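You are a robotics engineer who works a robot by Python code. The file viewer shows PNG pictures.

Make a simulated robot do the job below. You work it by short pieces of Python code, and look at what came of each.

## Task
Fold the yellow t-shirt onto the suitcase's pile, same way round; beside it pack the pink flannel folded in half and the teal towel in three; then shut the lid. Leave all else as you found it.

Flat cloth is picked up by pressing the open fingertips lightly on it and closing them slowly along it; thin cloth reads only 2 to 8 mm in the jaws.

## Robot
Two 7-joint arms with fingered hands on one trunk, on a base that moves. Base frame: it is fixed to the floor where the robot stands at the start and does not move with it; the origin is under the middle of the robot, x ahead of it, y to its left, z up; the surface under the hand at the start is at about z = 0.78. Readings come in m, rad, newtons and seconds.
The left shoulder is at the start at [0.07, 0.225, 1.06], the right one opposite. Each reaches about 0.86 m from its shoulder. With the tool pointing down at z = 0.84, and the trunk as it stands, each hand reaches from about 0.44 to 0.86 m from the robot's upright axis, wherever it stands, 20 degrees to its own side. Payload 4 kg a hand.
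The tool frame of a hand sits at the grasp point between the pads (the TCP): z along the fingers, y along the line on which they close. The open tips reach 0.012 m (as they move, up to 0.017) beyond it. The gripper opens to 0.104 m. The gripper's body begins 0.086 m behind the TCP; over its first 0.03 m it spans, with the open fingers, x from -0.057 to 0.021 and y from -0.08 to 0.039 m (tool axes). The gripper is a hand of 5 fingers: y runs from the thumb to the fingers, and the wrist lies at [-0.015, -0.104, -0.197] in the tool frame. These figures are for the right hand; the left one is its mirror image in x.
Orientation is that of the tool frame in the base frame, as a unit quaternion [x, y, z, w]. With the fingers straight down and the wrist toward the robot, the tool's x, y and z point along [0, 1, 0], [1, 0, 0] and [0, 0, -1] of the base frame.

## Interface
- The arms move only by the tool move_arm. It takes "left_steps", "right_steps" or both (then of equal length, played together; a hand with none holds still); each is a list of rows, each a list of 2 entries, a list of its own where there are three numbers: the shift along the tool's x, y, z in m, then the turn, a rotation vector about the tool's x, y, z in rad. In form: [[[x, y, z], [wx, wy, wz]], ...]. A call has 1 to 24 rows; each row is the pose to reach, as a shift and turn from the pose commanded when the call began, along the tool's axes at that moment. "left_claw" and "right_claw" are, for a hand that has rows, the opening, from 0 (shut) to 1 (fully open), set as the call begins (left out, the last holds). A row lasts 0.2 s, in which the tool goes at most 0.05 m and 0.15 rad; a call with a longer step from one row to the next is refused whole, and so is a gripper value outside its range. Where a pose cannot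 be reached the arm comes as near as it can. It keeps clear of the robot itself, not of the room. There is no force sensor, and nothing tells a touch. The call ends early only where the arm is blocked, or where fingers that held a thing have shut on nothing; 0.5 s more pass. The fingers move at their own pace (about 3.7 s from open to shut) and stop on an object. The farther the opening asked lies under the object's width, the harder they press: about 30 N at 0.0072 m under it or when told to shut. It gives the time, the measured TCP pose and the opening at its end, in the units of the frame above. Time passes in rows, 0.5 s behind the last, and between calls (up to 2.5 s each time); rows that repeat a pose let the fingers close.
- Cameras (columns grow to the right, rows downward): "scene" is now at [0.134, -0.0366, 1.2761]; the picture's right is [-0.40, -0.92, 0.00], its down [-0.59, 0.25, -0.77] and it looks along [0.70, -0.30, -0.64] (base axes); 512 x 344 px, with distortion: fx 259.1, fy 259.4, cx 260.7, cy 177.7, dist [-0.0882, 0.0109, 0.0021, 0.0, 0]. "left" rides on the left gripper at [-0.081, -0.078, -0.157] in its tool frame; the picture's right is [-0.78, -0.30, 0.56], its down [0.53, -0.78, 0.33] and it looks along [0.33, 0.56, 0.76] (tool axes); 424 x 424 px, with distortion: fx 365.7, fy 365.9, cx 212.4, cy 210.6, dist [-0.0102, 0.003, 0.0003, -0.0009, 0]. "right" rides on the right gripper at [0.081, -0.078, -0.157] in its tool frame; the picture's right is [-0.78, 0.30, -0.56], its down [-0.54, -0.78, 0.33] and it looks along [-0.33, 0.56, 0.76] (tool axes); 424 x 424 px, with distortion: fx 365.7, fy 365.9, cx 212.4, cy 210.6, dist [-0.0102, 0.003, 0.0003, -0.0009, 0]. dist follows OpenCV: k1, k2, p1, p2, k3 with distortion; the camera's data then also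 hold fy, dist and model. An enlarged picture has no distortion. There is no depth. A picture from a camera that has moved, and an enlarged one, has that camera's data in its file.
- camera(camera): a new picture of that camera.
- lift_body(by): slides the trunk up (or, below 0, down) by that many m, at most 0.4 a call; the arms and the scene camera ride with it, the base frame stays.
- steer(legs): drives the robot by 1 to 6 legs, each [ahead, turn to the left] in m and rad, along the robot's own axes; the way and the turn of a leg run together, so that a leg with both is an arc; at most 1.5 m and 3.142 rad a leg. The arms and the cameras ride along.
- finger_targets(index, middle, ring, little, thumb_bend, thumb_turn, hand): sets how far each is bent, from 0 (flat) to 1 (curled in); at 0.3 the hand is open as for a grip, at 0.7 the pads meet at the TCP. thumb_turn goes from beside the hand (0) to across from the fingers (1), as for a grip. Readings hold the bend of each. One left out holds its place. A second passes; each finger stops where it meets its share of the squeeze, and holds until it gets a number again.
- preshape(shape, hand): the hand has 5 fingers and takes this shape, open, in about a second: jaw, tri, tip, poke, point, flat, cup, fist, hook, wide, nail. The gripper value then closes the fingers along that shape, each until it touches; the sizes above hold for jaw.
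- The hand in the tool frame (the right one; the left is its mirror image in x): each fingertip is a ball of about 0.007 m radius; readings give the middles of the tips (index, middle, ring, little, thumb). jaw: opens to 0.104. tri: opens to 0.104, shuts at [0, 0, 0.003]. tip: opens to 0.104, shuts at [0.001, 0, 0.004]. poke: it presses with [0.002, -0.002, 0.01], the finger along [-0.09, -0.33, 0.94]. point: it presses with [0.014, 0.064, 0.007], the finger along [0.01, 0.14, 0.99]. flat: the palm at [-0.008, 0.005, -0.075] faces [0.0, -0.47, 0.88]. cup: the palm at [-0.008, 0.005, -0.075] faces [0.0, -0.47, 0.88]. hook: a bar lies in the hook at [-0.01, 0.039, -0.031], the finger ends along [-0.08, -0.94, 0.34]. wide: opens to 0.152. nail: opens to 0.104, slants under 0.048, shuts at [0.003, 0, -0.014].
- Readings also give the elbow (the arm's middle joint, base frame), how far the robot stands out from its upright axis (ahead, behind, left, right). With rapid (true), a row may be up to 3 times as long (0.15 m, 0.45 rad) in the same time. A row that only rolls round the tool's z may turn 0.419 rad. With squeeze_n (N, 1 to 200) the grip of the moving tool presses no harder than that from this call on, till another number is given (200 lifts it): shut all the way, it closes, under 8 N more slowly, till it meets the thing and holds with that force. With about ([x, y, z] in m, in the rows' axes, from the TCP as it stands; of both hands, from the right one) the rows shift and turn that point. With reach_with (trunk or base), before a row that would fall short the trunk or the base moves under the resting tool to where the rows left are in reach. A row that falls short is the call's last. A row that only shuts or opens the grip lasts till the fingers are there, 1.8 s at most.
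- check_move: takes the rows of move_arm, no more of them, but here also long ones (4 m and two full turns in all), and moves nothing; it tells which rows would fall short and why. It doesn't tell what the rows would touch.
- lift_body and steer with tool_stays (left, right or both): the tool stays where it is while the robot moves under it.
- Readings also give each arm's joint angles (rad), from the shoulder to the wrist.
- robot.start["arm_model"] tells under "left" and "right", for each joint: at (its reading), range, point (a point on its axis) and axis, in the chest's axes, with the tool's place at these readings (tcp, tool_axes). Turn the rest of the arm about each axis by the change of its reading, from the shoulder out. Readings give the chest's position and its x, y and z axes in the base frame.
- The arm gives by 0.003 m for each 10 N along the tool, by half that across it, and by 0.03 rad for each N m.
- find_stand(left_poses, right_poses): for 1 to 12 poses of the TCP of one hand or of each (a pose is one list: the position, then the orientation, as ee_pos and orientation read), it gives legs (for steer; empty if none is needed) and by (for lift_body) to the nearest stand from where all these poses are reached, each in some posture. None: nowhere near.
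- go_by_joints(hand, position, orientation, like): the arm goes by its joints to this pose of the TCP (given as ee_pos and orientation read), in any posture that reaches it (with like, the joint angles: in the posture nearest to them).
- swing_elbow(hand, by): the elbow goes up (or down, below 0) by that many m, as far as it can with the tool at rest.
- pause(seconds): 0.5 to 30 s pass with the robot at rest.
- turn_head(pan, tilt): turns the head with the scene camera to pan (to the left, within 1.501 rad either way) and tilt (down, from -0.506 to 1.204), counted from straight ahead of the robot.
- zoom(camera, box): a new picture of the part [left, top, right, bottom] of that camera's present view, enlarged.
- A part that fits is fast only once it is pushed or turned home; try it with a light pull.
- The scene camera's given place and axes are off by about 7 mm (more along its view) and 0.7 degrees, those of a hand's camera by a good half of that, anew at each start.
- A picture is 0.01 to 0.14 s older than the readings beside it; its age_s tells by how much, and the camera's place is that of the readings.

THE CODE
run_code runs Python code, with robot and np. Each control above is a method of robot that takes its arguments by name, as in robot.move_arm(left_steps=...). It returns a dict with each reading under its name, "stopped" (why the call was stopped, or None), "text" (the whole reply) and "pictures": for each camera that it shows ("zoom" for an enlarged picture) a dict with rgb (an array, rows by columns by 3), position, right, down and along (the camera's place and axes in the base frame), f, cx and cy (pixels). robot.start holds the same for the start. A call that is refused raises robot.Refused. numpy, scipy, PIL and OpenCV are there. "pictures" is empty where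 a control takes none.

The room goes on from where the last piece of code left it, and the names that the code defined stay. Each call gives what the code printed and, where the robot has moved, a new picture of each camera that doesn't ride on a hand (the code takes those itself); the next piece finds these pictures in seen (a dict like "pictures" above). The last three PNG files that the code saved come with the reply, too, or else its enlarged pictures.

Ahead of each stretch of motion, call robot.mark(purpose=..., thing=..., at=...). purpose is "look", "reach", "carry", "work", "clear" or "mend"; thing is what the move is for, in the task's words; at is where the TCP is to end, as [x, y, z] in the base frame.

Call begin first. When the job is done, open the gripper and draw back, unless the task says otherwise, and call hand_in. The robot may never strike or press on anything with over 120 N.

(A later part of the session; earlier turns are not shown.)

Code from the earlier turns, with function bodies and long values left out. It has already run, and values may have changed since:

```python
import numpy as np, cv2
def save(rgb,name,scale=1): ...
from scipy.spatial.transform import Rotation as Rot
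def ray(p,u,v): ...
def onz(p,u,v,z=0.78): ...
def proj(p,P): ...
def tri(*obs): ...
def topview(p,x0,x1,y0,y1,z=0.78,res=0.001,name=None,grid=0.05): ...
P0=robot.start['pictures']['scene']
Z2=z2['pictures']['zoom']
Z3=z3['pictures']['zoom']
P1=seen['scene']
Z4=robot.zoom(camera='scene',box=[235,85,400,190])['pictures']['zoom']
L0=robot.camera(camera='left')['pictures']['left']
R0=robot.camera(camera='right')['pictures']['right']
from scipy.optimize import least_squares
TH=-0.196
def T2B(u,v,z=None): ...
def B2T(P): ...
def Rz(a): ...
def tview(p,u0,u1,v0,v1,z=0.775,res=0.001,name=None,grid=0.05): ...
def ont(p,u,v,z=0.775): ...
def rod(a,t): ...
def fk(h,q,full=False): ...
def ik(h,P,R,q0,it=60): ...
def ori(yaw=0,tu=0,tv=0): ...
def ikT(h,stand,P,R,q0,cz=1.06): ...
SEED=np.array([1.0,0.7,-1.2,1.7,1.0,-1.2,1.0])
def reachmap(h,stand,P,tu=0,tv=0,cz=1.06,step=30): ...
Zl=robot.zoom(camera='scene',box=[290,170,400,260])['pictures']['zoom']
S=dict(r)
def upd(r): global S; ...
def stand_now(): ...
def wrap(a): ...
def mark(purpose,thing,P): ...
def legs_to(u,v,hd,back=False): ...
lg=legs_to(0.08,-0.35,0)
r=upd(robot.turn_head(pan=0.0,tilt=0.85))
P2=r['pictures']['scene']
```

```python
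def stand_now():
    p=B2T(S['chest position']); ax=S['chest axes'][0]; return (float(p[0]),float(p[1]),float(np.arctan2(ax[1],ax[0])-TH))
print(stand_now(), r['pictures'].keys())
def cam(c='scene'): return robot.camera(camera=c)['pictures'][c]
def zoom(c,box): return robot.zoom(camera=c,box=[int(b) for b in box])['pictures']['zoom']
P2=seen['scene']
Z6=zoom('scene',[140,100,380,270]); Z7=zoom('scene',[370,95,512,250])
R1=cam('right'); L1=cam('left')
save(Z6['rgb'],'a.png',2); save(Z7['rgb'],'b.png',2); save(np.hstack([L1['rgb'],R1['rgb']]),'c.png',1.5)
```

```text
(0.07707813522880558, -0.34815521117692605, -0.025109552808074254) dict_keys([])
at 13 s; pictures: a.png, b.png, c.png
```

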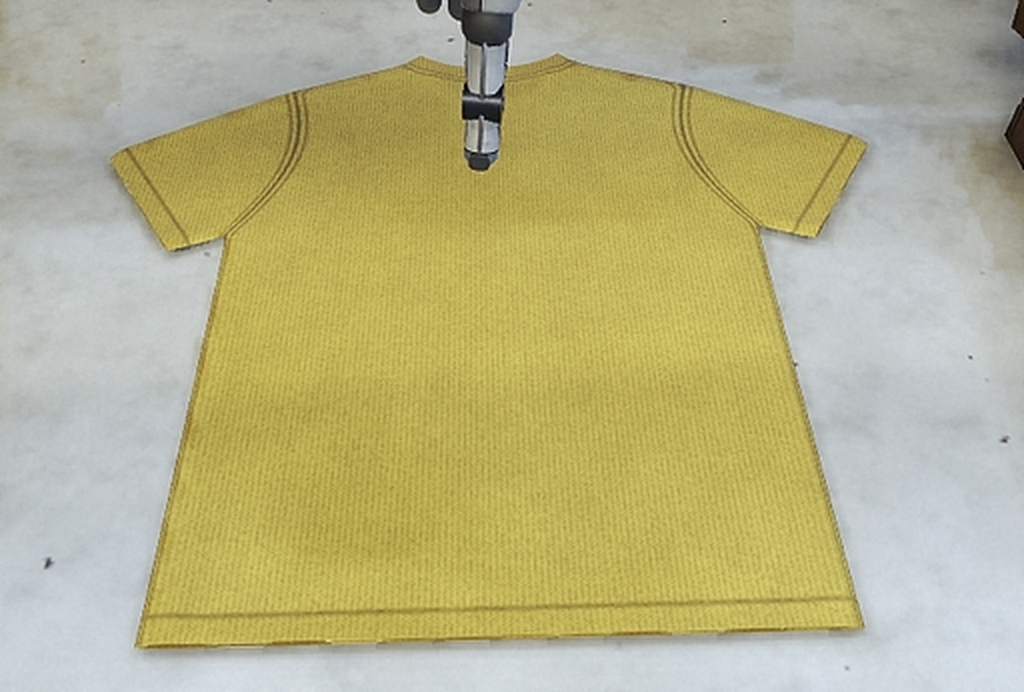

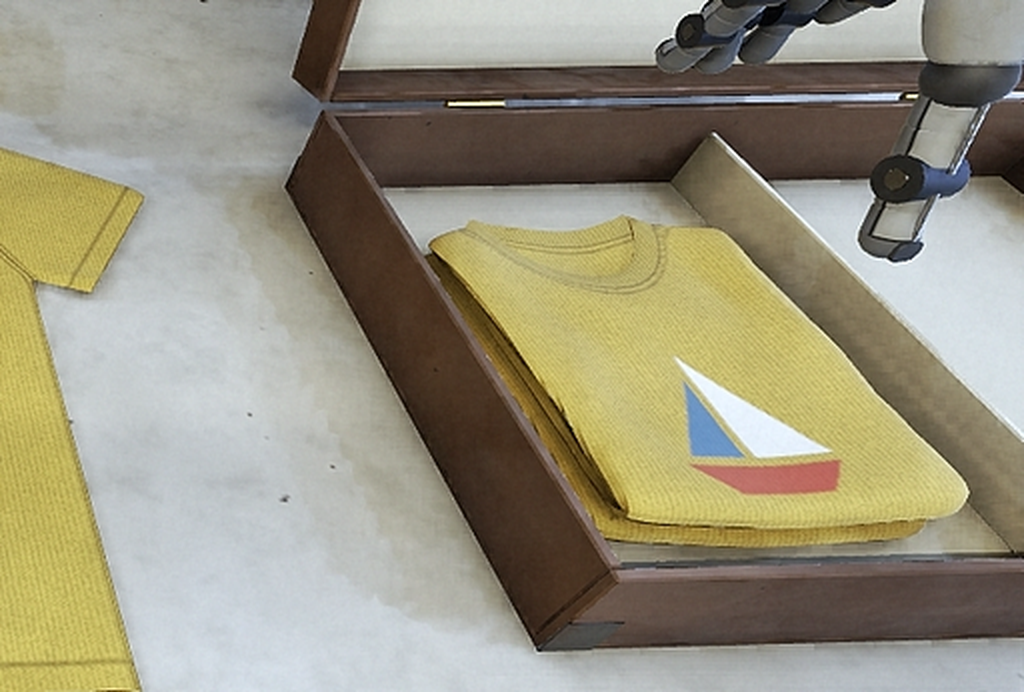

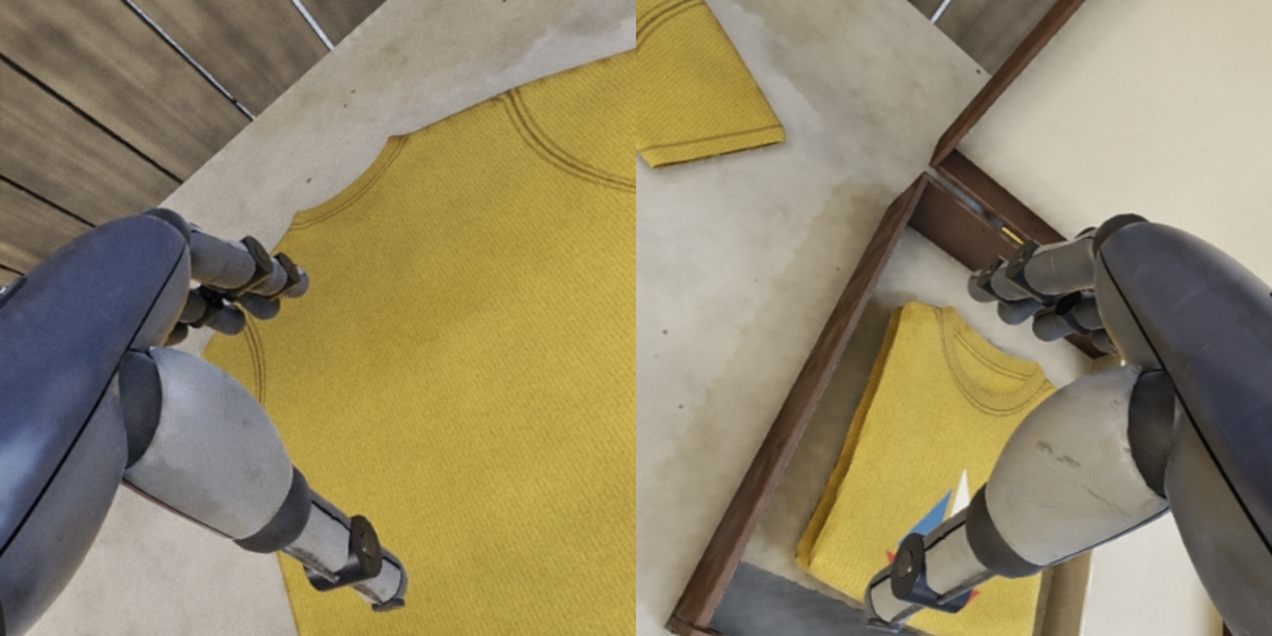

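```python
CAL={'scene':np.zeros(6),'left':np.zeros(6),'right':np.zeros(6)}
def corr(p,c,x=None):
    x=CAL[c] if x is None else x
    R=np.stack([p['right'],p['down'],p['along']],1); R2=R@Rot.from_rotvec(x[3:]).as_matrix()
    q=dict(p); q['position']=np.array(p['position'])+R@x[:3]; q['right'],q['down'],q['along']=R2[:,0],R2[:,1],R2[:,2]; return q
s_='scene'
OBS={
'hemL':[(s_,Z3,182,311),(s_,Z6,68,323.5)],
'hemR':[(s_,Z3,471,255),(s_,Z6,432,314)],
'armL':[(s_,Z3,115,145),(s_,Z6,112.5,118.5),('right',R0,102,139)],
'cLl':[(s_,Z3,94,152),(s_,Z6,85,125),('right',R0,74.5,124)],
'cLt':[(s_,Z3,41,117),(s_,Z6,55,79.5),('right',R0,89,54)],
'colL':[(s_,Z3,153,63),(s_,Z6,209.5,28.5),('left',L1,196.7,141.3),('right',R0,238.9,128.6)],
'colR':[(s_,Z3,215,56),(s_,Z6,279,26.5),('left',L1,259.3,90.7)],
'cRt':[(s_,Z3,361,75),(s_,Z6,434,71.5),('right',R1,99.3,93.3)],
'cRl':[(s_,Z3,362,114),(s_,Z6,408.5,118.5),('right',R1,10.7,110.7)],
'sp1':[(s_,Z3,119,286),(s_,Z6,24,281.5),(s_,Z2,465,215)],
'sp2':[(s_,Z3,480,179),(s_,Z6,502,219.5),('right',R1,30,271.3),(s_,Z4,168.5,311.5)],
'pinkFR':[('left',L0,345,180),(s_,Z2,345,146)],
'pinkFL':[('left',L0,165,250),(s_,Z2,193,168)],
'caseBLt':[(s_,Z4,58.5,161),(s_,Z7,163.5,55),('right',R1,193.3,114.7)],
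'sail':[(s_,Z4,242.5,195),(s_,Z7,337.5,178),('right',R1,219.3,313.3)],
'caseFLb':[(s_,Z4,287.5,308.5),(s_,Z7,269.5,325.5)],
'caseFLt':[(s_,Z4,293,256.5),(s_,Z7,308.5,285.5)],
'divB':[(s_,Z4,187.5,120.5),(s_,Z7,357,66.5)],
}
PLANE={'hemL':.003,'hemR':.003,'armL':.003,'cLl':.003,'cLt':.003,'colL':.003,'colR':.003,'cRt':.003,'cRl':.003,'sp1':0,'sp2':0,'pinkFR':.002,'pinkFL':.002,'caseFLb':0}
def bundle(OBS,PLANE,zprior=(0.78,0.01)):
    ks=list(OBS); X0=np.array([tri(*[(p,u,v) for c,p,u,v in OBS[k]])[0] for k in ks])
    cs=['scene','left','right']; sig={'scene':[.005,.005,.008,.008,.008,.008],'left':[.003,.003,.004,.005,.005,.005],'right':[.003,.003,.004,.005,.005,.005]}
    def res(x):
        o=[]; C={c:x[6*i:6*i+6] for i,c in enumerate(cs)}; X=x[19:].reshape(-1,3)
        for c in cs: o+=list(C[c]/sig[c])
        o.append((x[18]-zprior[0])/zprior[1])
        for k,P in zip(ks,X):
            for c,p,u,v in OBS[k]: o+=list((proj(corr(p,c,C[c]),P)[0]-[u,v])/1.0)
            if k in PLANE: o.append((P[2]-x[18]-PLANE[k])/0.001)
        return np.array(o)
    s=least_squares(res,np.r_[np.zeros(18),0.775,X0.ravel()],loss='soft_l1',x_scale=0.01)
    cov=np.linalg.inv(s.jac.T@s.jac)
    print('rms',np.sqrt(np.mean(s.fun**2)),'table z',s.x[18],'+-',np.sqrt(cov[18,18]))
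    for i,c in enumerate(cs): CAL[c]=s.x[6*i:6*i+6]; print(c,CAL[c])
    return {k:B2T(P) for k,P in zip(ks,s.x[19:].reshape(-1,3))},s.x[18]
PT,ZT=bundle(OBS,PLANE)
for k in PT: print(k,PT[k])
```

```text
rms 2.8899044896528845 table z 0.7789650985011465 +- 0.0030110499969754753
scene [-0.0009 -0.0029 -0.0103 -0.0028  0.008   0.0101]
left [ 0.0005 -0.0007 -0.0047  0.0001  0.0007  0.0006]
right [-0.0027  0.0013  0.0007 -0.0007 -0.0038 -0.0043]
hemL [ 0.4246 -0.1711  0.7822]
hemR [ 0.4202 -0.5336  0.7816]
armL [ 0.7136 -0.1719  0.7819]
cLl [ 0.7025 -0.1372  0.7822]
cLt [ 0.8021 -0.0754  0.7819]
colL [ 0.9209 -0.3002  0.7818]
colR [ 0.919  -0.4141  0.7823]
cRt [ 0.7951 -0.6372  0.7823]
cRl [ 0.6978 -0.5742  0.7822]
sp1 [ 0.4738 -0.1141  0.779 ]
sp2 [ 0.5399 -0.6586  0.7696]
pinkFR [0.6594 0.0584 0.7811]
pinkFL [0.6673 0.3092 0.7808]
caseBLt [ 0.8036 -0.7486  0.8464]
sail [ 0.5943 -0.8864  0.8167]
caseFLb [ 0.4347 -0.743   0.7792]
caseFLt [ 0.4406 -0.7452  0.8468]
divB [ 0.7971 -1.0341  0.8237]
at 13 s; pictures: none, as the robot has not moved
```

```python
def resid():
    for k in OBS:
        P=T2B(*PT[k]); print(k,[np.round(proj(corr(p,c),P)[0]-[u,v],1).tolist() for c,p,u,v in OBS[k]])
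resid()
OBS['sp2']=OBS['sp2'][:3]
PT,ZT=bundle(OBS,PLANE); resid()
for k in PT: print(k,PT[k])
```

```text
hemL [[-0.2, 0.8], [0.2, -0.4]]
hemR [[1.3, -0.2], [-0.8, -0.3]]
armL [[-0.3, -0.7], [-0.5, 0.3], [0.3, 0.6]]
cLl [[-0.5, 0.4], [-0.1, 0.2], [0.6, 0.2]]
cLt [[0.3, 1.1], [-0.1, -1.0], [-0.1, -0.1]]
colL [[1.1, -0.0], [0.1, -0.8], [0.0, 0.0], [-1.4, -0.4]]
colR [[-1.8, 0.0], [0.2, 0.1], [0.6, -0.0]]
cRt [[-0.4, 1.6], [0.2, -0.0], [0.3, -0.1]]
cRl [[0.0, -0.2], [-1.1, -0.0], [0.3, 0.7]]
sp1 [[-0.3, -0.1], [0.1, 0.0], [0.2, 0.1]]
sp2 [[-0.2, -0.9], [4.8, -1.7], [-30.7, 0.5], [-0.3, -0.3]]
pinkFR [[0.1, -0.4], [-0.2, 1.0]]
pinkFL [[-0.7, 0.4], [0.7, -0.3]]
caseBLt [[0.7, 0.2], [-0.4, 0.1], [0.4, -0.5]]
sail [[0.3, -0.4], [0.2, 1.3], [-0.0, -1.7]]
caseFLb [[-0.3, 0.9], [0.4, -0.3]]
caseFLt [[-0.3, -0.1], [0.1, 0.2]]
divB [[-0.1, -0.1], [0.0, 0.2]]
rms 2.8086042029446454 table z 0.7792450845753939 +- 0.003052862390990077
scene [-0.0005 -0.003  -0.0106 -0.0027  0.0079  0.0099]
left [ 0.0005 -0.0008 -0.0052  0.0002  0.0007  0.0005]
right [-0.0028  0.0011  0.0011 -0.0009 -0.0034 -0.0038]
hemL [[-0.2, 0.8], [0.2, -0.4]]
hemR [[1.3, -0.2], [-0.8, -0.2]]
armL [[-0.4, -0.7], [-0.5, 0.3], [0.3, 0.7]]
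cLl [[-0.5, 0.3], [-0.2, 0.2], [0.6, 0.2]]
cLt [[0.3, 1.1], [-0.0, -1.1], [-0.1, -0.1]]
colL [[1.1, 0.0], [0.1, -0.7], [0.0, -0.0], [-1.3, -0.4]]
colR [[-1.8, 0.1], [0.2, 0.1], [0.6, -0.0]]
cRt [[-0.5, 1.6], [0.2, 0.0], [0.3, -0.1]]
cRl [[-0.0, -0.2], [-1.1, -0.0], [0.2, 0.7]]
sp1 [[-0.3, -0.1], [0.1, 0.0], [0.2, 0.1]]
sp2 [[-0.1, -1.8], [5.2, -2.7], [-29.4, 0.3]]
pinkFR [[0.1, -0.4], [-0.2, 0.9]]
pinkFL [[-0.7, 0.4], [0.7, -0.4]]
caseBLt [[0.7, 0.1], [-0.5, 0.2], [0.4, -0.5]]
sail [[0.3, -0.5], [0.1, 1.4], [-0.0, -1.4]]
caseFLb [[-0.3, 0.8], [0.4, -0.2]]
caseFLt [[-0.4, -0.2], [0.1, 0.3]]
divB [[-0.2, -0.2], [0.0, 0.2]]
hemL [ 0.4245 -0.1714  0.7825]
hemR [ 0.4202 -0.5339  0.7819]
armL [ 0.7136 -0.1721  0.7822]
cLl [ 0.7025 -0.1374  0.7825]
cLt [ 0.8022 -0.0757  0.7822]
colL [ 0.9209 -0.3004  0.7821]
colR [ 0.919  -0.4143  0.7826]
cRt [ 0.7951 -0.6374  0.7826]
cRl [ 0.6979 -0.5745  0.7825]
sp1 [ 0.4736 -0.1144  0.7793]
sp2 [ 0.5408 -0.6595  0.7706]
pinkFR [0.6594 0.0581 0.7814]
pinkFL [0.6672 0.309  0.781 ]
caseBLt [ 0.8034 -0.7486  0.8469]
sail [ 0.5939 -0.8861  0.8175]
caseFLb [ 0.4347 -0.7433  0.7795]
caseFLt [ 0.4406 -0.7456  0.8469]
divB [ 0.797  -1.0342  0.8241]
at 13 s; pictures: none, as the robot has not moved
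```

```python
OBS['sp2']=OBS['sp2'][:2]
PT,ZT=bundle(OBS,PLANE)
print({k:np.round(v,3).tolist() for k,v in PT.items()})
from scipy.spatial.transform import Slerp
from scipy.interpolate import CubicSpline, PchipInterpolator
RT=Rz(TH)
def meas(h): return B2T(S[h+'_ee_pos']), RT.T@Rot.from_quat(S[h+'_orientation']).as_matrix()
CMD={}
def sync(*hs):
    for h in hs or ('left','right'): CMD[h]=meas(h)
sync()
def rel(h,poses):
    P0_,R0_=CMD[h]
    return [[(R0_.T@(np.array(P)-P0_)).tolist(),Rot.from_matrix(R0_.T@R).as_rotvec().tolist()] for P,R in poses]
def path(h,wps,n,ease=True,start=None):
    """smooth path through waypoints (P,R) from the commanded pose, n rows"""
    W=[start or CMD[h]]+[(np.array(P,float),R) for P,R in wps]
    d=[max(np.linalg.norm(b[0]-a[0]),0.33*np.linalg.norm(Rot.from_matrix(a[1].T@b[1]).as_rotvec()),1e-4) for a,b in zip(W,W[1:])]
    s=np.r_[0,np.cumsum(d)]; s/=s[-1]
    f=PchipInterpolator(s,np.array([w[0] for w in W])); g=Slerp(s,Rot.from_matrix([w[1] for w in W]))
    t=np.arange(1,n+1)/n
    if ease: t=0.6*t+0.4*(0.5-0.5*np.cos(np.pi*t))
    t=np.clip(t,0,1)
    return [(f(x),g(x).as_matrix()) for x in t]
def maxstep(h,poses):
    W=[CMD[h]]+list(poses)
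    return max(np.linalg.norm(b[0]-a[0]) for a,b in zip(W,W[1:])),max(np.linalg.norm(Rot.from_matrix(a[1].T@b[1]).as_rotvec()) for a,b in zip(W,W[1:]))
def check(left=None,right=None):
    kw={}
    if left: kw['left_steps']=rel('left',left)
    if right: kw['right_steps']=rel('right',right)
    r=robot.check_move(**kw); print(r['text']); return r
def show(hs=('left','right'),tips=False):
    for h in hs:
        P,R=meas(h); e=Rot.from_matrix(R@CMD[h][1].T).as_rotvec()
        print(h,'at',P,'err mm',np.round((P-CMD[h][0])*1000,1),'rot',np.round(e,3),'open',S[h+'_opening'],'q',S[h+'_joint angles'],'elb',B2T(S[h+'_elbow']))
        if tips: print('   tips',np.array(S[h+'_fingertips'])[[0,1,2,4]].tolist(),'z',(P+np.array(S[h+'_fingertips'])@R.T)[:,2]-0.007)
def go(left=None,right=None,lc=None,rc=None,quiet=False,tips=False,**kw):
    k=dict(kw)
    for h,p,c in (('left',left,lc),('right',right,rc)):
        if p:
            k[h+'_steps']=rel(h,p)
            if c is not None: k[h+'_claw']=float(np.clip(c/0.104,0,1))
    r=upd(robot.move_arm(**k)); hs=[h for h,p in (('left',left),('right',right)) if p]
    for h,p in (('left',left),('right',right)):
        if p: CMD[h]=(np.array(p[-1][0],float),p[-1][1])
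    if not quiet: show(hs,tips)
    first=r['text'].split('\nt:')[0] if not r['text'].startswith('t:') else ''
    if first: print('MSG',first)
    if r['stopped'] or any(np.linalg.norm(meas(h)[0]-CMD[h][0])>0.012 for h in hs):
        print(r['text']); sync(*hs); raise RuntimeError('move fell short')
    return r
D=np.radians
pl=path('left',[((0.785,-0.108,0.83),ori())],18)
pr=path('right',[((0.47,-0.40,0.92),ori()),((0.462,-0.187,0.83),ori())],18)
print(maxstep('left',pl),maxstep('right',pr))
check(pl,pr)
VF=-0.256
def arc(P,vf,n,zend,R0,R1,hk=0.85,short=0.0):
    r_=P[1]-vf; out=[]
    for k in range(1,n+1):
        t=k/n; a=np.pi*t
        v=vf+r_*np.cos(a)+np.sign(r_)*short*t; z=P[2]+(zend-P[2])*t+hk*abs(r_)*np.sin(a)
        out.append((np.array([P[0],v,z]),Slerp([0,1],Rot.from_matrix([R0,R1]))(t).as_matrix()))
    return out
for tl in (20,35,50):
    al=[pl[5],pl[11],pl[-1]]+arc((0.785,-0.108,0.795),VF,10,0.81,ori(),ori(0,0,D(tl)))
    ar=[pr[5],pr[11],pr[-1]]+arc((0.485,-0.187,0.795),VF,10,0.81,ori(),ori(0,0,D(50)))
    check(al,ar)
```

```text
rms 0.5186550882659099 table z 0.7799039677044536 +- 0.0030795621896738783
scene [-0.0022 -0.0026 -0.0105 -0.0017  0.0097  0.0112]
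left [ 0.0003 -0.001  -0.0049  0.0005  0.0004  0.0007]
right [-0.002   0.0008  0.003   0.0004 -0.0042 -0.0063]
{'hemL': [0.425, -0.171, 0.783], 'hemR': [0.42, -0.533, 0.782], 'armL': [0.714, -0.172, 0.783], 'cLl': [0.703, -0.138, 0.783], 'cLt': [0.802, -0.076, 0.783], 'colL': [0.921, -0.3, 0.783], 'colR': [0.919, -0.414, 0.783], 'cRt': [0.795, -0.638, 0.783], 'cRl': [0.698, -0.575, 0.783], 'sp1': [0.474, -0.114, 0.78], 'sp2': [0.531, -0.646, 0.78], 'pinkFR': [0.659, 0.058, 0.782], 'pinkFL': [0.668, 0.309, 0.782], 'caseBLt': [0.803, -0.748, 0.848], 'sail': [0.595, -0.887, 0.817], 'caseFLb': [0.434, -0.742, 0.78], 'caseFLt': [0.439, -0.743, 0.849], 'divB': [0.794, -1.032, 0.826]}
(np.float64(0.022658434780404038), np.float64(0.0016280602410560182)) (np.float64(0.04102960325761329), np.float64(0.0026268016494687546))
right hand would fall short: row 11, 12, 13, 14, 15, 16, 17, 18 (row 11: joint 1, 2 at its end (1 is at the shoulder); short by 0.037 m and 0.0 rad; another posture of the arm reaches the last pose; with reach_with the robot looks for a place from which the rows are in reach)
left fingertips at the last pose, as now bent (base frame): [[0.805, -0.276, 0.827], [0.809, -0.259, 0.826], [0.814, -0.243, 0.83], [0.814, -0.227, 0.849], [0.691, -0.247, 0.828]]
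right fingertips at the last pose, as now bent (base frame): [[0.475, -0.279, 0.827], [0.472, -0.296, 0.826], [0.469, -0.312, 0.83], [0.464, -0.327, 0.849], [0.359, -0.262, 0.828]]
right hand would fall short: row 2, 3, 4, 5, 6, 7, 8, 9, 10, 11, 12, 13 (row 2: joint 1, 2 at its end (1 is at the shoulder); short by 0.077 m and 0.0 rad; another posture of the arm reaches the last pose; with reach_with the robot looks for a place from which the rows are in reach)
left fingertips at the last pose, as now bent (base frame): [[0.748, -0.565, 0.806], [0.752, -0.549, 0.811], [0.755, -0.535, 0.82], [0.754, -0.527, 0.843], [0.634, -0.537, 0.808]]
right fingertips at the last pose, as now bent (base frame): [[0.47, -0.418, 0.813], [0.469, -0.429, 0.799], [0.467, -0.442, 0.788], [0.46, -0.466, 0.789], [0.355, -0.4, 0.809]]
left hand would fall short: row 12, 13 (row 12: the arm would meet the robot's body; short by 0.011 m and 0.017 rad; no clear posture reaches the last pose from here; it does with the base 0.1 m ahead and 0.0 to the left; it does with the tool turned by [-0.087, -0.419, -0.297] rad about the base axes; with reach_with the robot looks for a place from which the rows are in reach)
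right hand would fall short: row 2, 3, 4, 5, 6, 7, 8, 9, 10, 11, 12, 13 (row 2: joint 1, 2 at its end (1 is at the shoulder); short by 0.077 m and 0.0 rad; another posture of the arm reaches the last pose; with reach_with the robot looks for a place from which the rows are in reach)
left fingertips at the last pose, as now bent (base frame): [[0.748, -0.563, 0.805], [0.752, -0.549, 0.814], [0.755, -0.538, 0.827], [0.752, -0.536, 0.851], [0.634, -0.536, 0.809]]
right fingertips at the last pose, as now bent (base frame): [[0.47, -0.418, 0.813], [0.469, -0.429, 0.799], [0.467, -0.442, 0.788], [0.46, -0.466, 0.789], [0.355, -0.4, 0.809]]
left hand would fall short: row 11, 12, 13 (row 11: the arm would meet the robot's body; short by 0.012 m and 0.017 rad; no clear posture reaches the last pose from here; it does with the base 0.2 m ahead and 0.0 to the left; it does with the tool turned by [-0.07, -0.332, -0.401] rad about the base axes; with reach_with the robot looks for a place from which the rows are in reach)
right hand would fall short: row 2, 3, 4, 5, 6, 7, 8, 9, 10, 11, 12, 13 (row 2: joint 1, 2 at its end (1 is at the shoulder); short by 0.077 m and 0.0 rad; another posture of the arm reaches the last pose; with reach_with the robot looks for a place from which the rows are in reach)
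left fingertips at the last pose, as now bent (base frame): [[0.748, -0.562, 0.804], [0.751, -0.55, 0.816], [0.754, -0.543, 0.832], [0.75, -0.547, 0.856], [0.634, -0.536, 0.809]]
right fingertips at the last pose, as now bent (base frame): [[0.47, -0.418, 0.813], [0.469, -0.429, 0.799], [0.467, -0.442, 0.788], [0.46, -0.466, 0.789], [0.355, -0.4, 0.809]]
at 13 s; pictures: scene
```

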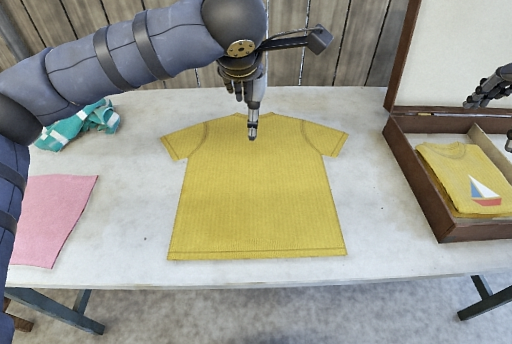

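```python
def q_for(h,P,R,seed=None):
    st=stand_now(); return ikT(h,st,P,R,SEED if seed is None else seed,S['chest position'][2])
def fkT(h,q):
    st=stand_now(); P,R,pts,ax=fk(h,q,True); Rs=Rz(st[2]); o=np.array([st[0],st[1],S['chest position'][2]])
    return Rs@P+o,Rs@R,pts@Rs.T+o
qr,e,er=q_for('right',(0.462,-0.187,0.86),ori()); print(qr,e,er,fkT('right',qr)[2][[3,5]])
q0=np.array(S['right_joint angles'])
for t in np.linspace(0,1,9):
    P,R,pts=fkT('right',q0+(qr-q0)*t); print(P,R[:,2],pts[3],pts[5])
ql,e,er=q_for('left',(0.785,-0.108,0.83),ori(),S['left_joint angles']); print(ql,e,er,fkT('left',ql)[2][[3,5]])
ql,e,er=q_for('left',(0.785,-0.404,0.81),ori(0,0,D(20)),ql); print(ql,e,er,fkT('left',ql)[2][[3,5]])
```

```text
[ 1.3733 -0.2199 -1.4541  1.7932  0.7697 -1.961   1.7681] 0.00011604567660255849 0.0003291278737133174 [[ 0.4554 -0.4912  0.9999]
 [ 0.3577 -0.202   1.0573]]
[ 0.5262 -0.7527  1.0288] [-0.0003  0.0023 -1.    ] [ 0.1384 -0.8838  1.1774] [ 0.4216 -0.7656  1.226 ]
[ 0.5245 -0.7673  0.9599] [-0.0615  0.2284 -0.9716] [ 0.145  -0.9039  1.0906] [ 0.4317 -0.8062  1.1597]
[ 0.5357 -0.7301  0.8903] [-0.1407  0.4115 -0.9005] [ 0.1788 -0.8992  1.0088] [ 0.4611 -0.7982  1.0899]
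[ 0.5527 -0.6509  0.8388] [-0.2426  0.5146 -0.8224] [ 0.2343 -0.87    0.944 ] [ 0.5018 -0.7421  1.0367]
[ 0.5635 -0.5466  0.8136] [-0.3485  0.5223 -0.7783] [ 0.3017 -0.8188  0.905 ] [ 0.5369 -0.6463  1.0121]
[ 0.5589 -0.436   0.8118] [-0.4185  0.4414 -0.7937] [ 0.3686 -0.7494  0.8954] [ 0.5476 -0.5261  1.0162]
[ 0.537  -0.3346  0.8242] [-0.4039  0.2981 -0.8649] [ 0.4226 -0.6675  0.9132] [ 0.5205 -0.4001  1.0375]
[ 0.5025 -0.2511  0.8419] [-0.2667  0.1335 -0.9545] [ 0.4535 -0.5792  0.9515] [ 0.4536 -0.2871  1.0572]
[ 0.4621 -0.1871  0.86  ] [-0.0002  0.     -1.    ] [ 0.4554 -0.4912  0.9999] [ 0.3577 -0.202   1.0573]
[ 1.426   0.7193 -1.4321  1.3231  1.0453 -1.0724  0.723 ] 0.00010679056738334898 0.0002603829429446522 [[ 0.4166  0.071   1.0249]
 [ 0.6804 -0.0931  1.0272]]
[ 1.4662 -0.2661 -1.5902  0.5537  0.7985 -1.3144  0.8557] 7.509024952289636e-05 0.0001525969304279607 [[ 0.4612 -0.2388  1.0268]
 [ 0.6804 -0.4574  1.0004]]
at 13 s; pictures: none, as the robot has not moved
```

```python
for tgt,seed in [((0.48,-0.26,0.93),[1.8,0.0,-1.2,1.8,1.0,-1.9,1.6]),((0.50,-0.30,0.96),[1.8,0.1,-1.2,1.8,1.0,-1.8,1.5])]:
    qr,e,er=q_for('right',tgt,ori(),seed); print(qr,e,er)
    for t in np.linspace(0,1,9):
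        P,R,pts=fkT('right',q0+(qr-q0)*t); print(P,R[:,2],pts[3],pts[5])
```

```text
[ 1.666   0.0179 -1.4248  1.9741  1.0906 -1.872   1.8167] 8.213571278885643e-05 0.00033901957218047913
[ 0.5262 -0.7527  1.0288] [-0.0003  0.0023 -1.    ] [ 0.1384 -0.8838  1.1774] [ 0.4216 -0.7656  1.226 ]
[ 0.5218 -0.7567  0.98  ] [-0.0352  0.2347 -0.9714] [ 0.1408 -0.9029  1.1003] [ 0.4235 -0.7988  1.1764]
[ 0.5325 -0.7173  0.9347] [-0.0881  0.4253 -0.9008] [ 0.1728 -0.9024  1.0292] [ 0.4459 -0.7914  1.1272]
[ 0.5493 -0.6442  0.9069] [-0.1697  0.5391 -0.825 ] [ 0.2288 -0.8824  0.9762] [ 0.4806 -0.7443  1.0947]
[ 0.5599 -0.552   0.8998] [-0.2638  0.5616 -0.7843] [ 0.2984 -0.844   0.95  ] [ 0.5116 -0.6645  1.0871]
[ 0.5552 -0.4565  0.9075] [-0.3329  0.4965 -0.8017] [ 0.3687 -0.7898  0.9536] [ 0.522  -0.5634  1.1011]
[ 0.5349 -0.3712  0.9194] [-0.3318  0.3617 -0.8713] [ 0.427  -0.7231  0.9847] [ 0.5008 -0.4553  1.1239]
[ 0.5062 -0.3048  0.9275] [-0.2245  0.1844 -0.9569] [ 0.4627 -0.648   1.0353] [ 0.4482 -0.355   1.1376]
[ 0.48   -0.2601  0.93  ] [-0.0002  0.0001 -1.    ] [ 0.47   -0.5691  1.0942] [ 0.3757 -0.275   1.1273]
[ 1.7057  0.1522 -1.3647  2.0132  1.1455 -1.8632  1.7209] 7.730046369866549e-05 0.0003441808595400335
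[ 0.5262 -0.7527  1.0288] [-0.0003  0.0023 -1.    ] [ 0.1384 -0.8838  1.1774] [ 0.4216 -0.7656  1.226 ]
[ 0.5205 -0.757   0.987 ] [-0.0275  0.2165 -0.9759] [ 0.1388 -0.9022  1.1057] [ 0.4206 -0.7967  1.1831]
[ 0.5296 -0.7224  0.9483] [-0.0708  0.3953 -0.9158] [ 0.1675 -0.9037  1.0394] [ 0.4391 -0.7918  1.1407]
[ 0.5456 -0.6576  0.9247] [-0.1401  0.5066 -0.8507] [ 0.2195 -0.8882  0.9898] [ 0.47   -0.7519  1.113 ]
[ 0.5577 -0.575   0.9197] [-0.2221  0.5352 -0.815 ] [ 0.2856 -0.8566  0.9649] [ 0.4995 -0.6821  1.1073]
[ 0.5575 -0.4879  0.9284] [-0.2841  0.4816 -0.8291] [ 0.3541 -0.8105  0.9682] [ 0.5127 -0.5916  1.1215]
[ 0.5435 -0.4083  0.942 ] [-0.286   0.3587 -0.8885] [ 0.4131 -0.7525  0.9981] [ 0.4989 -0.4923  1.1445]
[ 0.5214 -0.3446  0.9532] [-0.1952  0.1886 -0.9625] [ 0.4525 -0.6857  1.0481] [ 0.457  -0.3963  1.1611]
[ 0.5    -0.3001  0.96  ] [-0.0002  0.0001 -1.    ] [ 0.466  -0.6136  1.1082] [ 0.3957 -0.315   1.1573]
at 13 s; pictures: none, as the robot has not moved
```

```python
def gbj(h,P,R,like=None):
    kw=dict(hand=h,position=[float(x) for x in T2B(*P)],orientation=Rot.from_matrix(RT@R).as_quat().tolist())
    if like is not None: kw['like']=[float(x) for x in like]
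    r=upd(robot.go_by_joints(**kw)); CMD[h]=(np.array(P,float),R); show([h]); return r
mark('reach','yellow t-shirt',(0.785,-0.108,0.82))
go(left=path('left',[((0.785,-0.108,0.82),ori())],11),lc=0.052,tips=True)
mark('reach','yellow t-shirt',(0.462,-0.187,0.82))
gbj('right',(0.50,-0.30,0.96),ori(),qr)
pr=path('right',[((0.462,-0.187,0.82),ori())],9)
c=check(right=pr)
```

```text
left at [ 0.7855 -0.1078  0.8199] err mm [ 0.5  0.2 -0.1] rot [-0.     0.003 -0.004] open 0.0512 q [1.395, 0.714, -1.407, 1.314, 1.026, -1.066, 0.714] elb [0.4165 0.0694 1.017 ]
   tips [[-0.006, 0.0328, 0.0046], [0.0109, 0.033, 0.0045], [0.0273, 0.0336, 0.0005], [0.0003, -0.0338, 0.0039]] z [0.8082 0.8083 0.8123 0.8243 0.8091]
right at [ 0.4999 -0.2998  0.9597] err mm [-0.1  0.2 -0.3] rot [ 0.002 -0.001 -0.001] open 0.1037 q [1.819, 0.169, -1.461, 2.016, 1.223, -1.754, 1.77] elb [ 0.4582 -0.6186  1.142 ]
every row is in reach
right fingertips at the last pose, as now bent (base frame): [[0.475, -0.279, 0.817], [0.472, -0.296, 0.816], [0.469, -0.312, 0.82], [0.464, -0.327, 0.839], [0.359, -0.262, 0.818]]
at 19 s; pictures: scene
```

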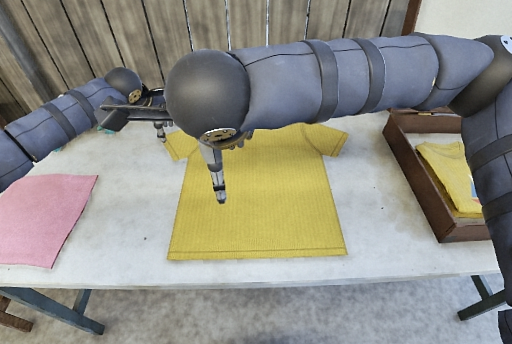

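```python
go(right=pr,rc=0.052,tips=True)
L2=cam('left');R2=cam('right')
def ccam(c): return corr(cam(c),c)
def czoom(c,box): return corr(zoom(c,box),c)
def drawpts(p,pts,scale=2,col=(255,0,0)):
    im=cv2.resize(p['rgb'],None,fx=scale,fy=scale,interpolation=cv2.INTER_CUBIC)
    for P in pts:
        uv=(proj(p,T2B(*P))[0]+0.5)*scale-0.5
        if np.all(np.abs(uv)<5000): cv2.circle(im,(int(uv[0]),int(uv[1])),4,col,1)
    return im
def tipsT(h):
    P,R=meas(h); return P+np.array(S[h+'_fingertips'])@R.T
def under(h,z=0.783):
    t=tipsT(h)[[0,1,4]].copy(); t[:,2]=z; return list(t)
a=drawpts(corr(L2,'left'),under('left')+[PT['cLt'],PT['cLl'],PT['armL']]+list(tipsT('left')),1.6)
b=drawpts(corr(R2,'right'),under('right')+[PT['hemL'],PT['sp1']]+list(tipsT('right')),1.6)
save(np.hstack([a,b]),'a.png')
```

```text
right at [ 0.4621 -0.1869  0.8199] err mm [ 0.1  0.1 -0.1] rot [ 0.001  0.002 -0.001] open 0.0518 q [1.499, -0.209, -1.656, 1.785, 0.888, -1.765, 1.932] elb [ 0.4612 -0.4947  1.035 ]
   tips [[0.0058, 0.033, 0.0039], [-0.0107, 0.0328, 0.0033], [-0.0261, 0.0336, 0.0001], [0.0, -0.0341, 0.0033]] z [0.809  0.8095 0.8127 0.8244 0.8097]
at 21 s; pictures: scene, a.png
```

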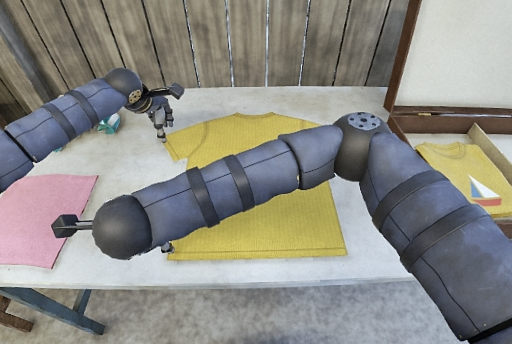

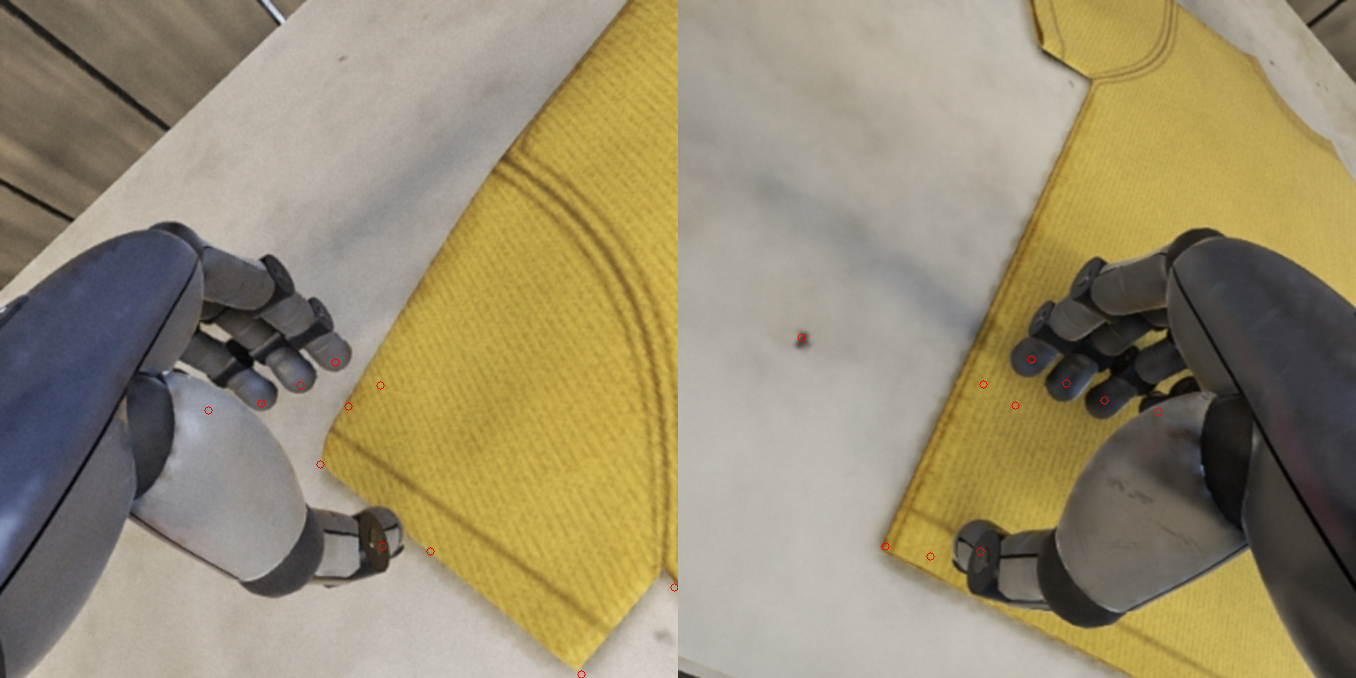

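```python
mark('reach','yellow t-shirt',(0.782,-0.12,0.793))
go(left=path('left',[((0.782,-0.12,0.805),ori()),((0.782,-0.12,0.794),ori())],4),right=path('right',[((0.464,-0.186,0.805),ori()),((0.464,-0.186,0.794),ori())],4),tips=True)
print(S['left_bend'],S['right_bend'])
```

```text
left at [ 0.7826 -0.1205  0.7938] err mm [ 0.6 -0.5 -0.2] rot [ 0.     0.    -0.004] open 0.0512 q [1.363, 0.695, -1.44, 1.319, 0.984, -1.028, 0.771] elb [0.4184 0.0647 1.008 ]
   tips [[-0.006, 0.0328, 0.0046], [0.0109, 0.033, 0.0045], [0.0273, 0.0336, 0.0005], [0.0003, -0.0338, 0.0039]] z [0.7822 0.7823 0.7863 0.7983 0.7829]
right at [ 0.4641 -0.1863  0.7942] err mm [ 0.1 -0.3  0.2] rot [0.004 0.002 0.001] open 0.0518 q [1.405, -0.204, -1.672, 1.766, 0.794, -1.77, 1.906] elb [ 0.4574 -0.4964  1.005 ]
   tips [[0.0058, 0.033, 0.0039], [-0.0107, 0.0328, 0.0033], [-0.0261, 0.0336, 0.0001], [0.0, -0.0341, 0.0033]] z [0.7833 0.7838 0.7869 0.7986 0.784 ]
[0.5, 0.5, 0.5, 0.5, 0.51, 1.0] [0.5, 0.5, 0.5, 0.5, 0.5, 1.0]
at 22 s; pictures: scene
```

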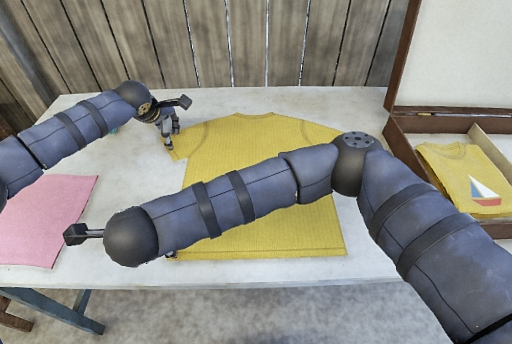

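```python
def dz(h,d,n=1): return path(h,[(CMD[h][0]+[0,0,d],CMD[h][1])],n,ease=False)
go(left=dz('left',-0.004),right=dz('right',-0.004),tips=True)
def hands(name='a.png',sc=1.5):
    l=ccam('left');r_=ccam('right'); save(np.hstack([l['rgb'],r_['rgb']]),name,sc); return l,r_
L3,R3=hands()
```

```text
left at [ 0.7826 -0.1205  0.7927] err mm [ 0.6 -0.5  2.7] rot [ 0.    -0.003 -0.001] open 0.0512 q [1.36, 0.695, -1.44, 1.318, 0.981, -1.023, 0.773] elb [0.4184 0.0647 1.007 ]
   tips [[-0.006, 0.0328, 0.0046], [0.0109, 0.033, 0.0045], [0.0273, 0.0336, 0.0005], [0.0003, -0.0338, 0.0039]] z [0.7812 0.7813 0.7853 0.7973 0.7817]
right at [ 0.464  -0.1861  0.7929] err mm [ 0.  -0.1  2.9] rot [ 0.006  0.001 -0.001] open 0.0522 q [1.381, -0.202, -1.66, 1.765, 0.768, -1.782, 1.89] elb [ 0.4565 -0.4966  0.998 ]
   tips [[0.0058, 0.033, 0.0039], [-0.0107, 0.0328, 0.0033], [-0.0261, 0.0336, 0.0001], [0.0, -0.0341, 0.0033]] z [0.782  0.7825 0.7856 0.7972 0.7826]
at 23 s; pictures: scene, a.png
```

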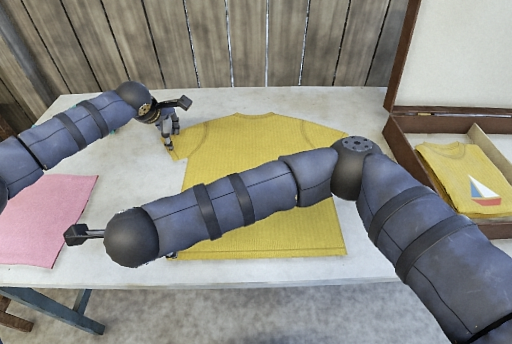

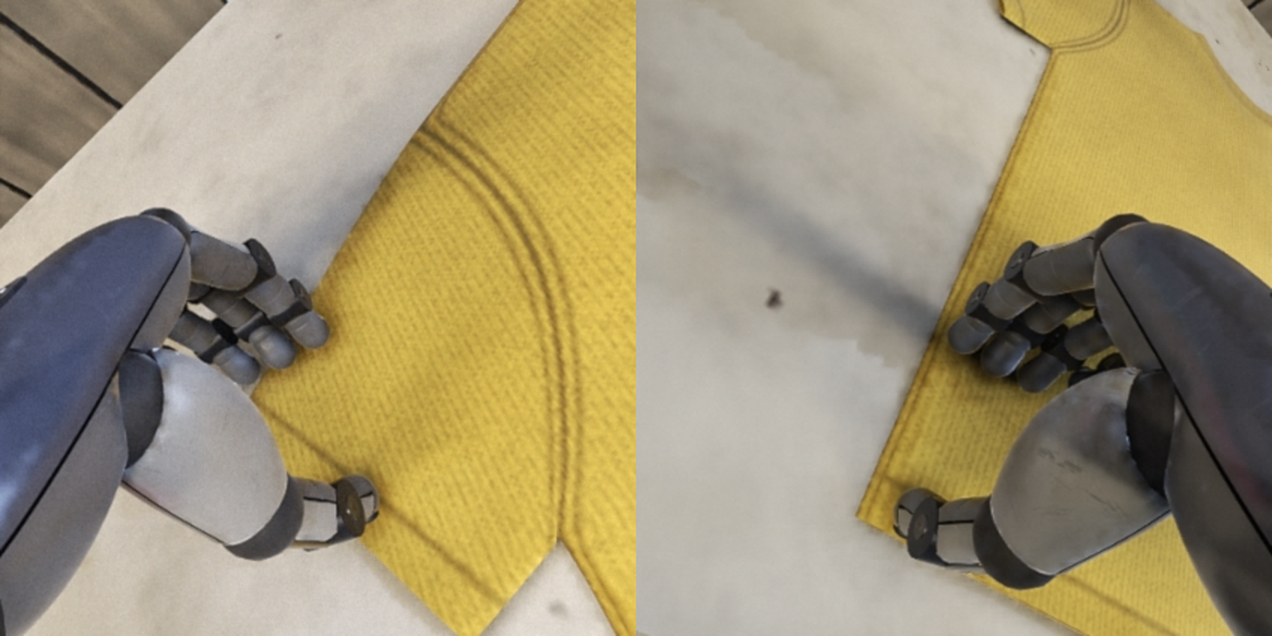

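```python
mark('work','yellow t-shirt',(0.782,-0.12,0.791))
pl=path('left',[((0.782,-0.12,0.791),ori())],9,ease=False); pr=path('right',[((0.482,-0.186,0.791),ori())],9,ease=False)
go(left=pl+[pl[-1]],right=pr+[pr[-1]],lc=0,rc=0,tips=True)
L3,R3=hands()
```

```text
left at [ 0.7818 -0.1204  0.7936] err mm [-0.2 -0.4  2.6] rot [-0.001 -0.002 -0.001] open 0.0 q [1.361, 0.696, -1.44, 1.321, 0.983, -1.026, 0.771] elb [0.4184 0.0647 1.007 ]
   tips [[-0.0061, 0.0034, 0.0046], [0.011, 0.0038, 0.0047], [0.0268, -0.0005, 0.0016], [-0.0003, -0.012, 0.0042]] z [0.782  0.7819 0.785  0.7993 0.7824]
right at [ 0.4825 -0.1863  0.7944] err mm [ 0.5 -0.3  3.4] rot [0.006 0.001 0.001] open 0.0 q [1.388, -0.185, -1.649, 1.724, 0.766, -1.747, 1.843] elb [ 0.4586 -0.5023  1.    ]
   tips [[0.0076, 0.0031, 0.0035], [-0.011, 0.0022, 0.0048], [-0.0268, 0.0001, 0.0002], [0.0002, -0.0134, 0.0044]] z [0.7839 0.7825 0.787  0.7998 0.783 ]
at 26 s; pictures: scene, a.png
```

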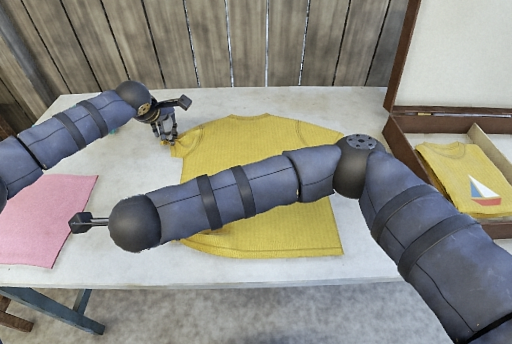

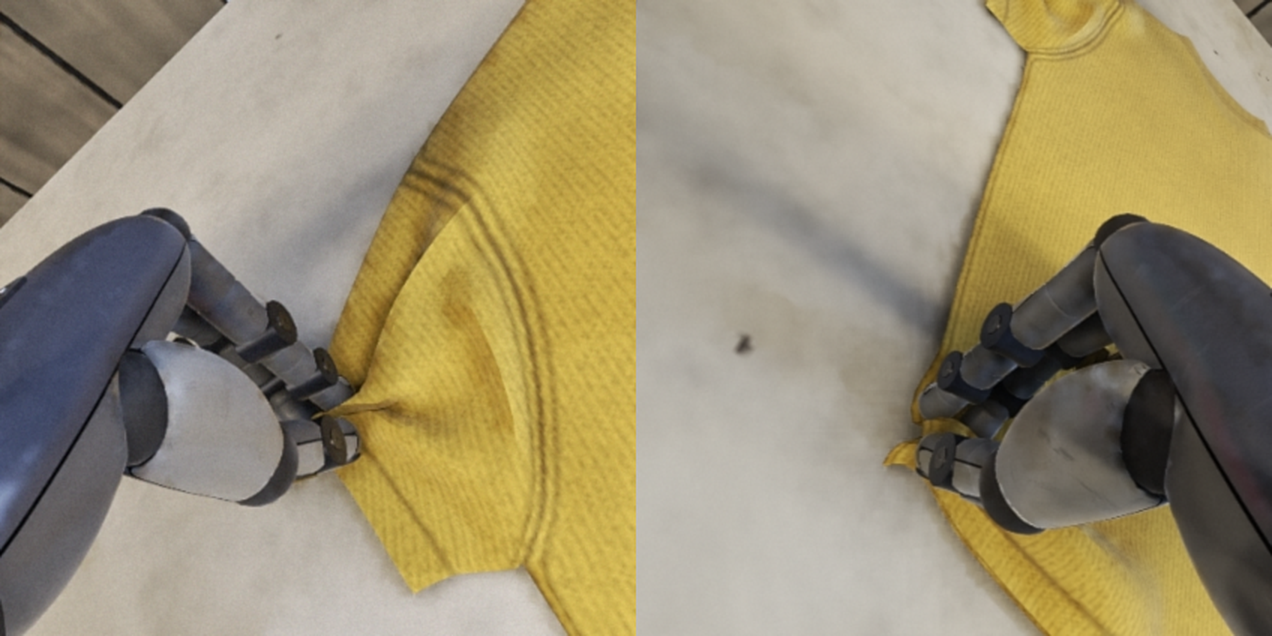

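```python
VF=-0.255
al=arc((0.782,-0.12,0.794),VF,16,0.808,ori(),ori(0,0,D(20)),hk=0.82)
ar=arc((0.478,-0.186,0.794),VF,16,0.815,ori(),ori(0,0,D(40)),hk=0.85)
c=check(al,ar)
if 'every row is in reach' in c['text']:
    mark('work','yellow t-shirt',al[-1][0])
    go(left=al[:9],right=ar[:9])
    L3,R3=hands()
```

```text
every row is in reach
left fingertips at the last pose, as now bent (base frame): [[0.694, -0.54, 0.801], [0.696, -0.524, 0.807], [0.696, -0.509, 0.817], [0.7, -0.501, 0.835], [0.681, -0.532, 0.804]]
right fingertips at the last pose, as now bent (base frame): [[0.412, -0.404, 0.815], [0.407, -0.419, 0.803], [0.401, -0.43, 0.797], [0.4, -0.45, 0.797], [0.399, -0.408, 0.812]]
left at [ 0.7823 -0.2803  0.9108] err mm [0.3 1.  0.4] rot [-0.004 -0.005  0.001] open 0.0 q [1.618, 0.258, -1.492, 1.168, 0.949, -1.415, 0.888] elb [ 0.4784 -0.0681  1.075 ]
right at [ 0.4781 -0.2681  0.8636] err mm [0.1 0.3 0.3] rot [-0.004  0.001 -0.001] open 0.0 q [1.349, 0.276, -1.456, 2.229, 0.702, -1.609, 1.957] elb [ 0.4549 -0.6529  0.99  ]
at 29 s; pictures: scene, a.png
```

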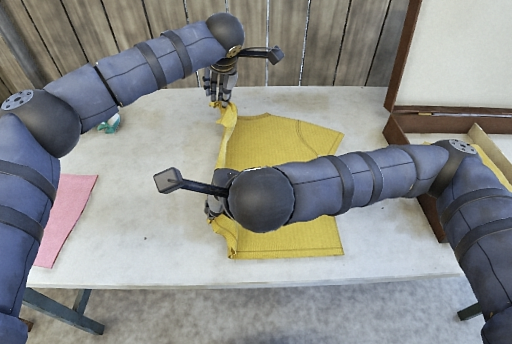

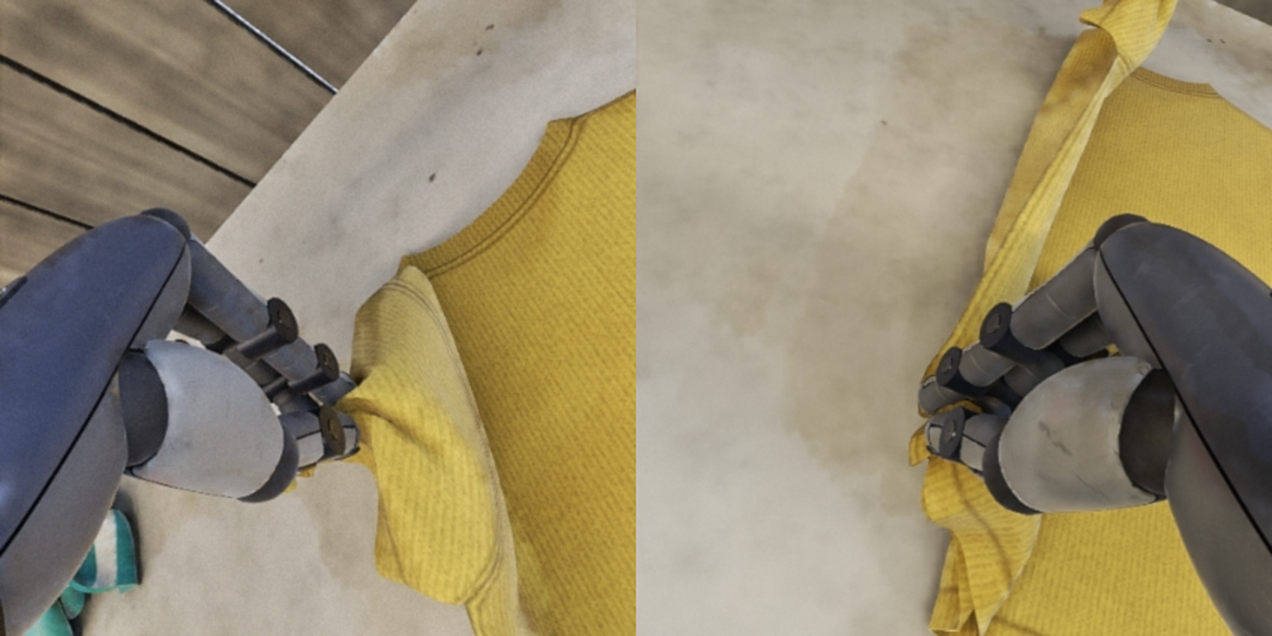

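```python
go(left=al[9:],right=ar[9:])
L3,R3=hands()
P3=ccam()
tview(P3,0.35,1.0,-0.75,0.0,z=0.785,name='top1.png',res=0.001)
```

```text
left at [ 0.7819 -0.3905  0.8087] err mm [-0.1 -0.5  0.7] rot [-0.    -0.002 -0.003] open 0.0 q [1.468, -0.188, -1.6, 0.682, 0.794, -1.342, 0.897] elb [ 0.4696 -0.2136  1.027 ]
right at [ 0.4783 -0.3241  0.8155] err mm [ 0.3 -0.1  0.5] rot [-0.002 -0.001 -0.002] open 0.0 q [1.08, 0.677, -1.501, 2.372, 0.365, -1.15, 2.009] elb [ 0.3755 -0.7717  0.934 ]
Traceback (most recent call last):
  File "code22", line 4, in <module>
    P3=ccam()
TypeError: ccam() missing 1 required positional argument: 'c'
at 31 s; pictures: scene, a.png
```

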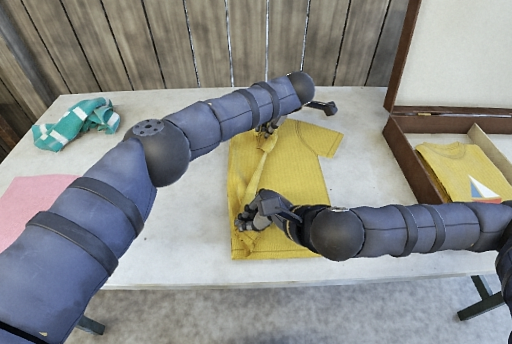

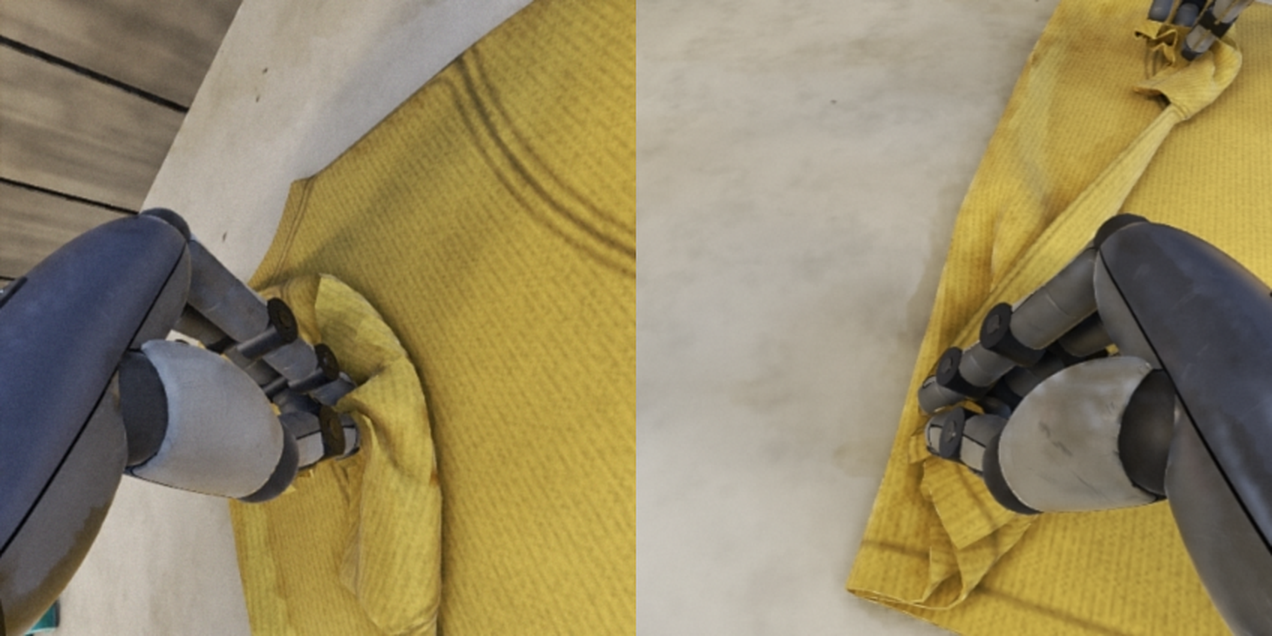

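```python
def ccam(c='scene'): return corr(cam(c),c)
Z=czoom('scene',[190,100,370,275])
save(Z['rgb'],'b.png',2)
tview(Z,0.38,1.0,-0.70,-0.1,z=0.785,name='top1.png',res=0.0008)
tview(R3,0.38,1.0,-0.70,-0.1,z=0.785,name='top2.png',res=0.0008)
```

```text
at 31 s; pictures: b.png, top1.png, top2.png
```

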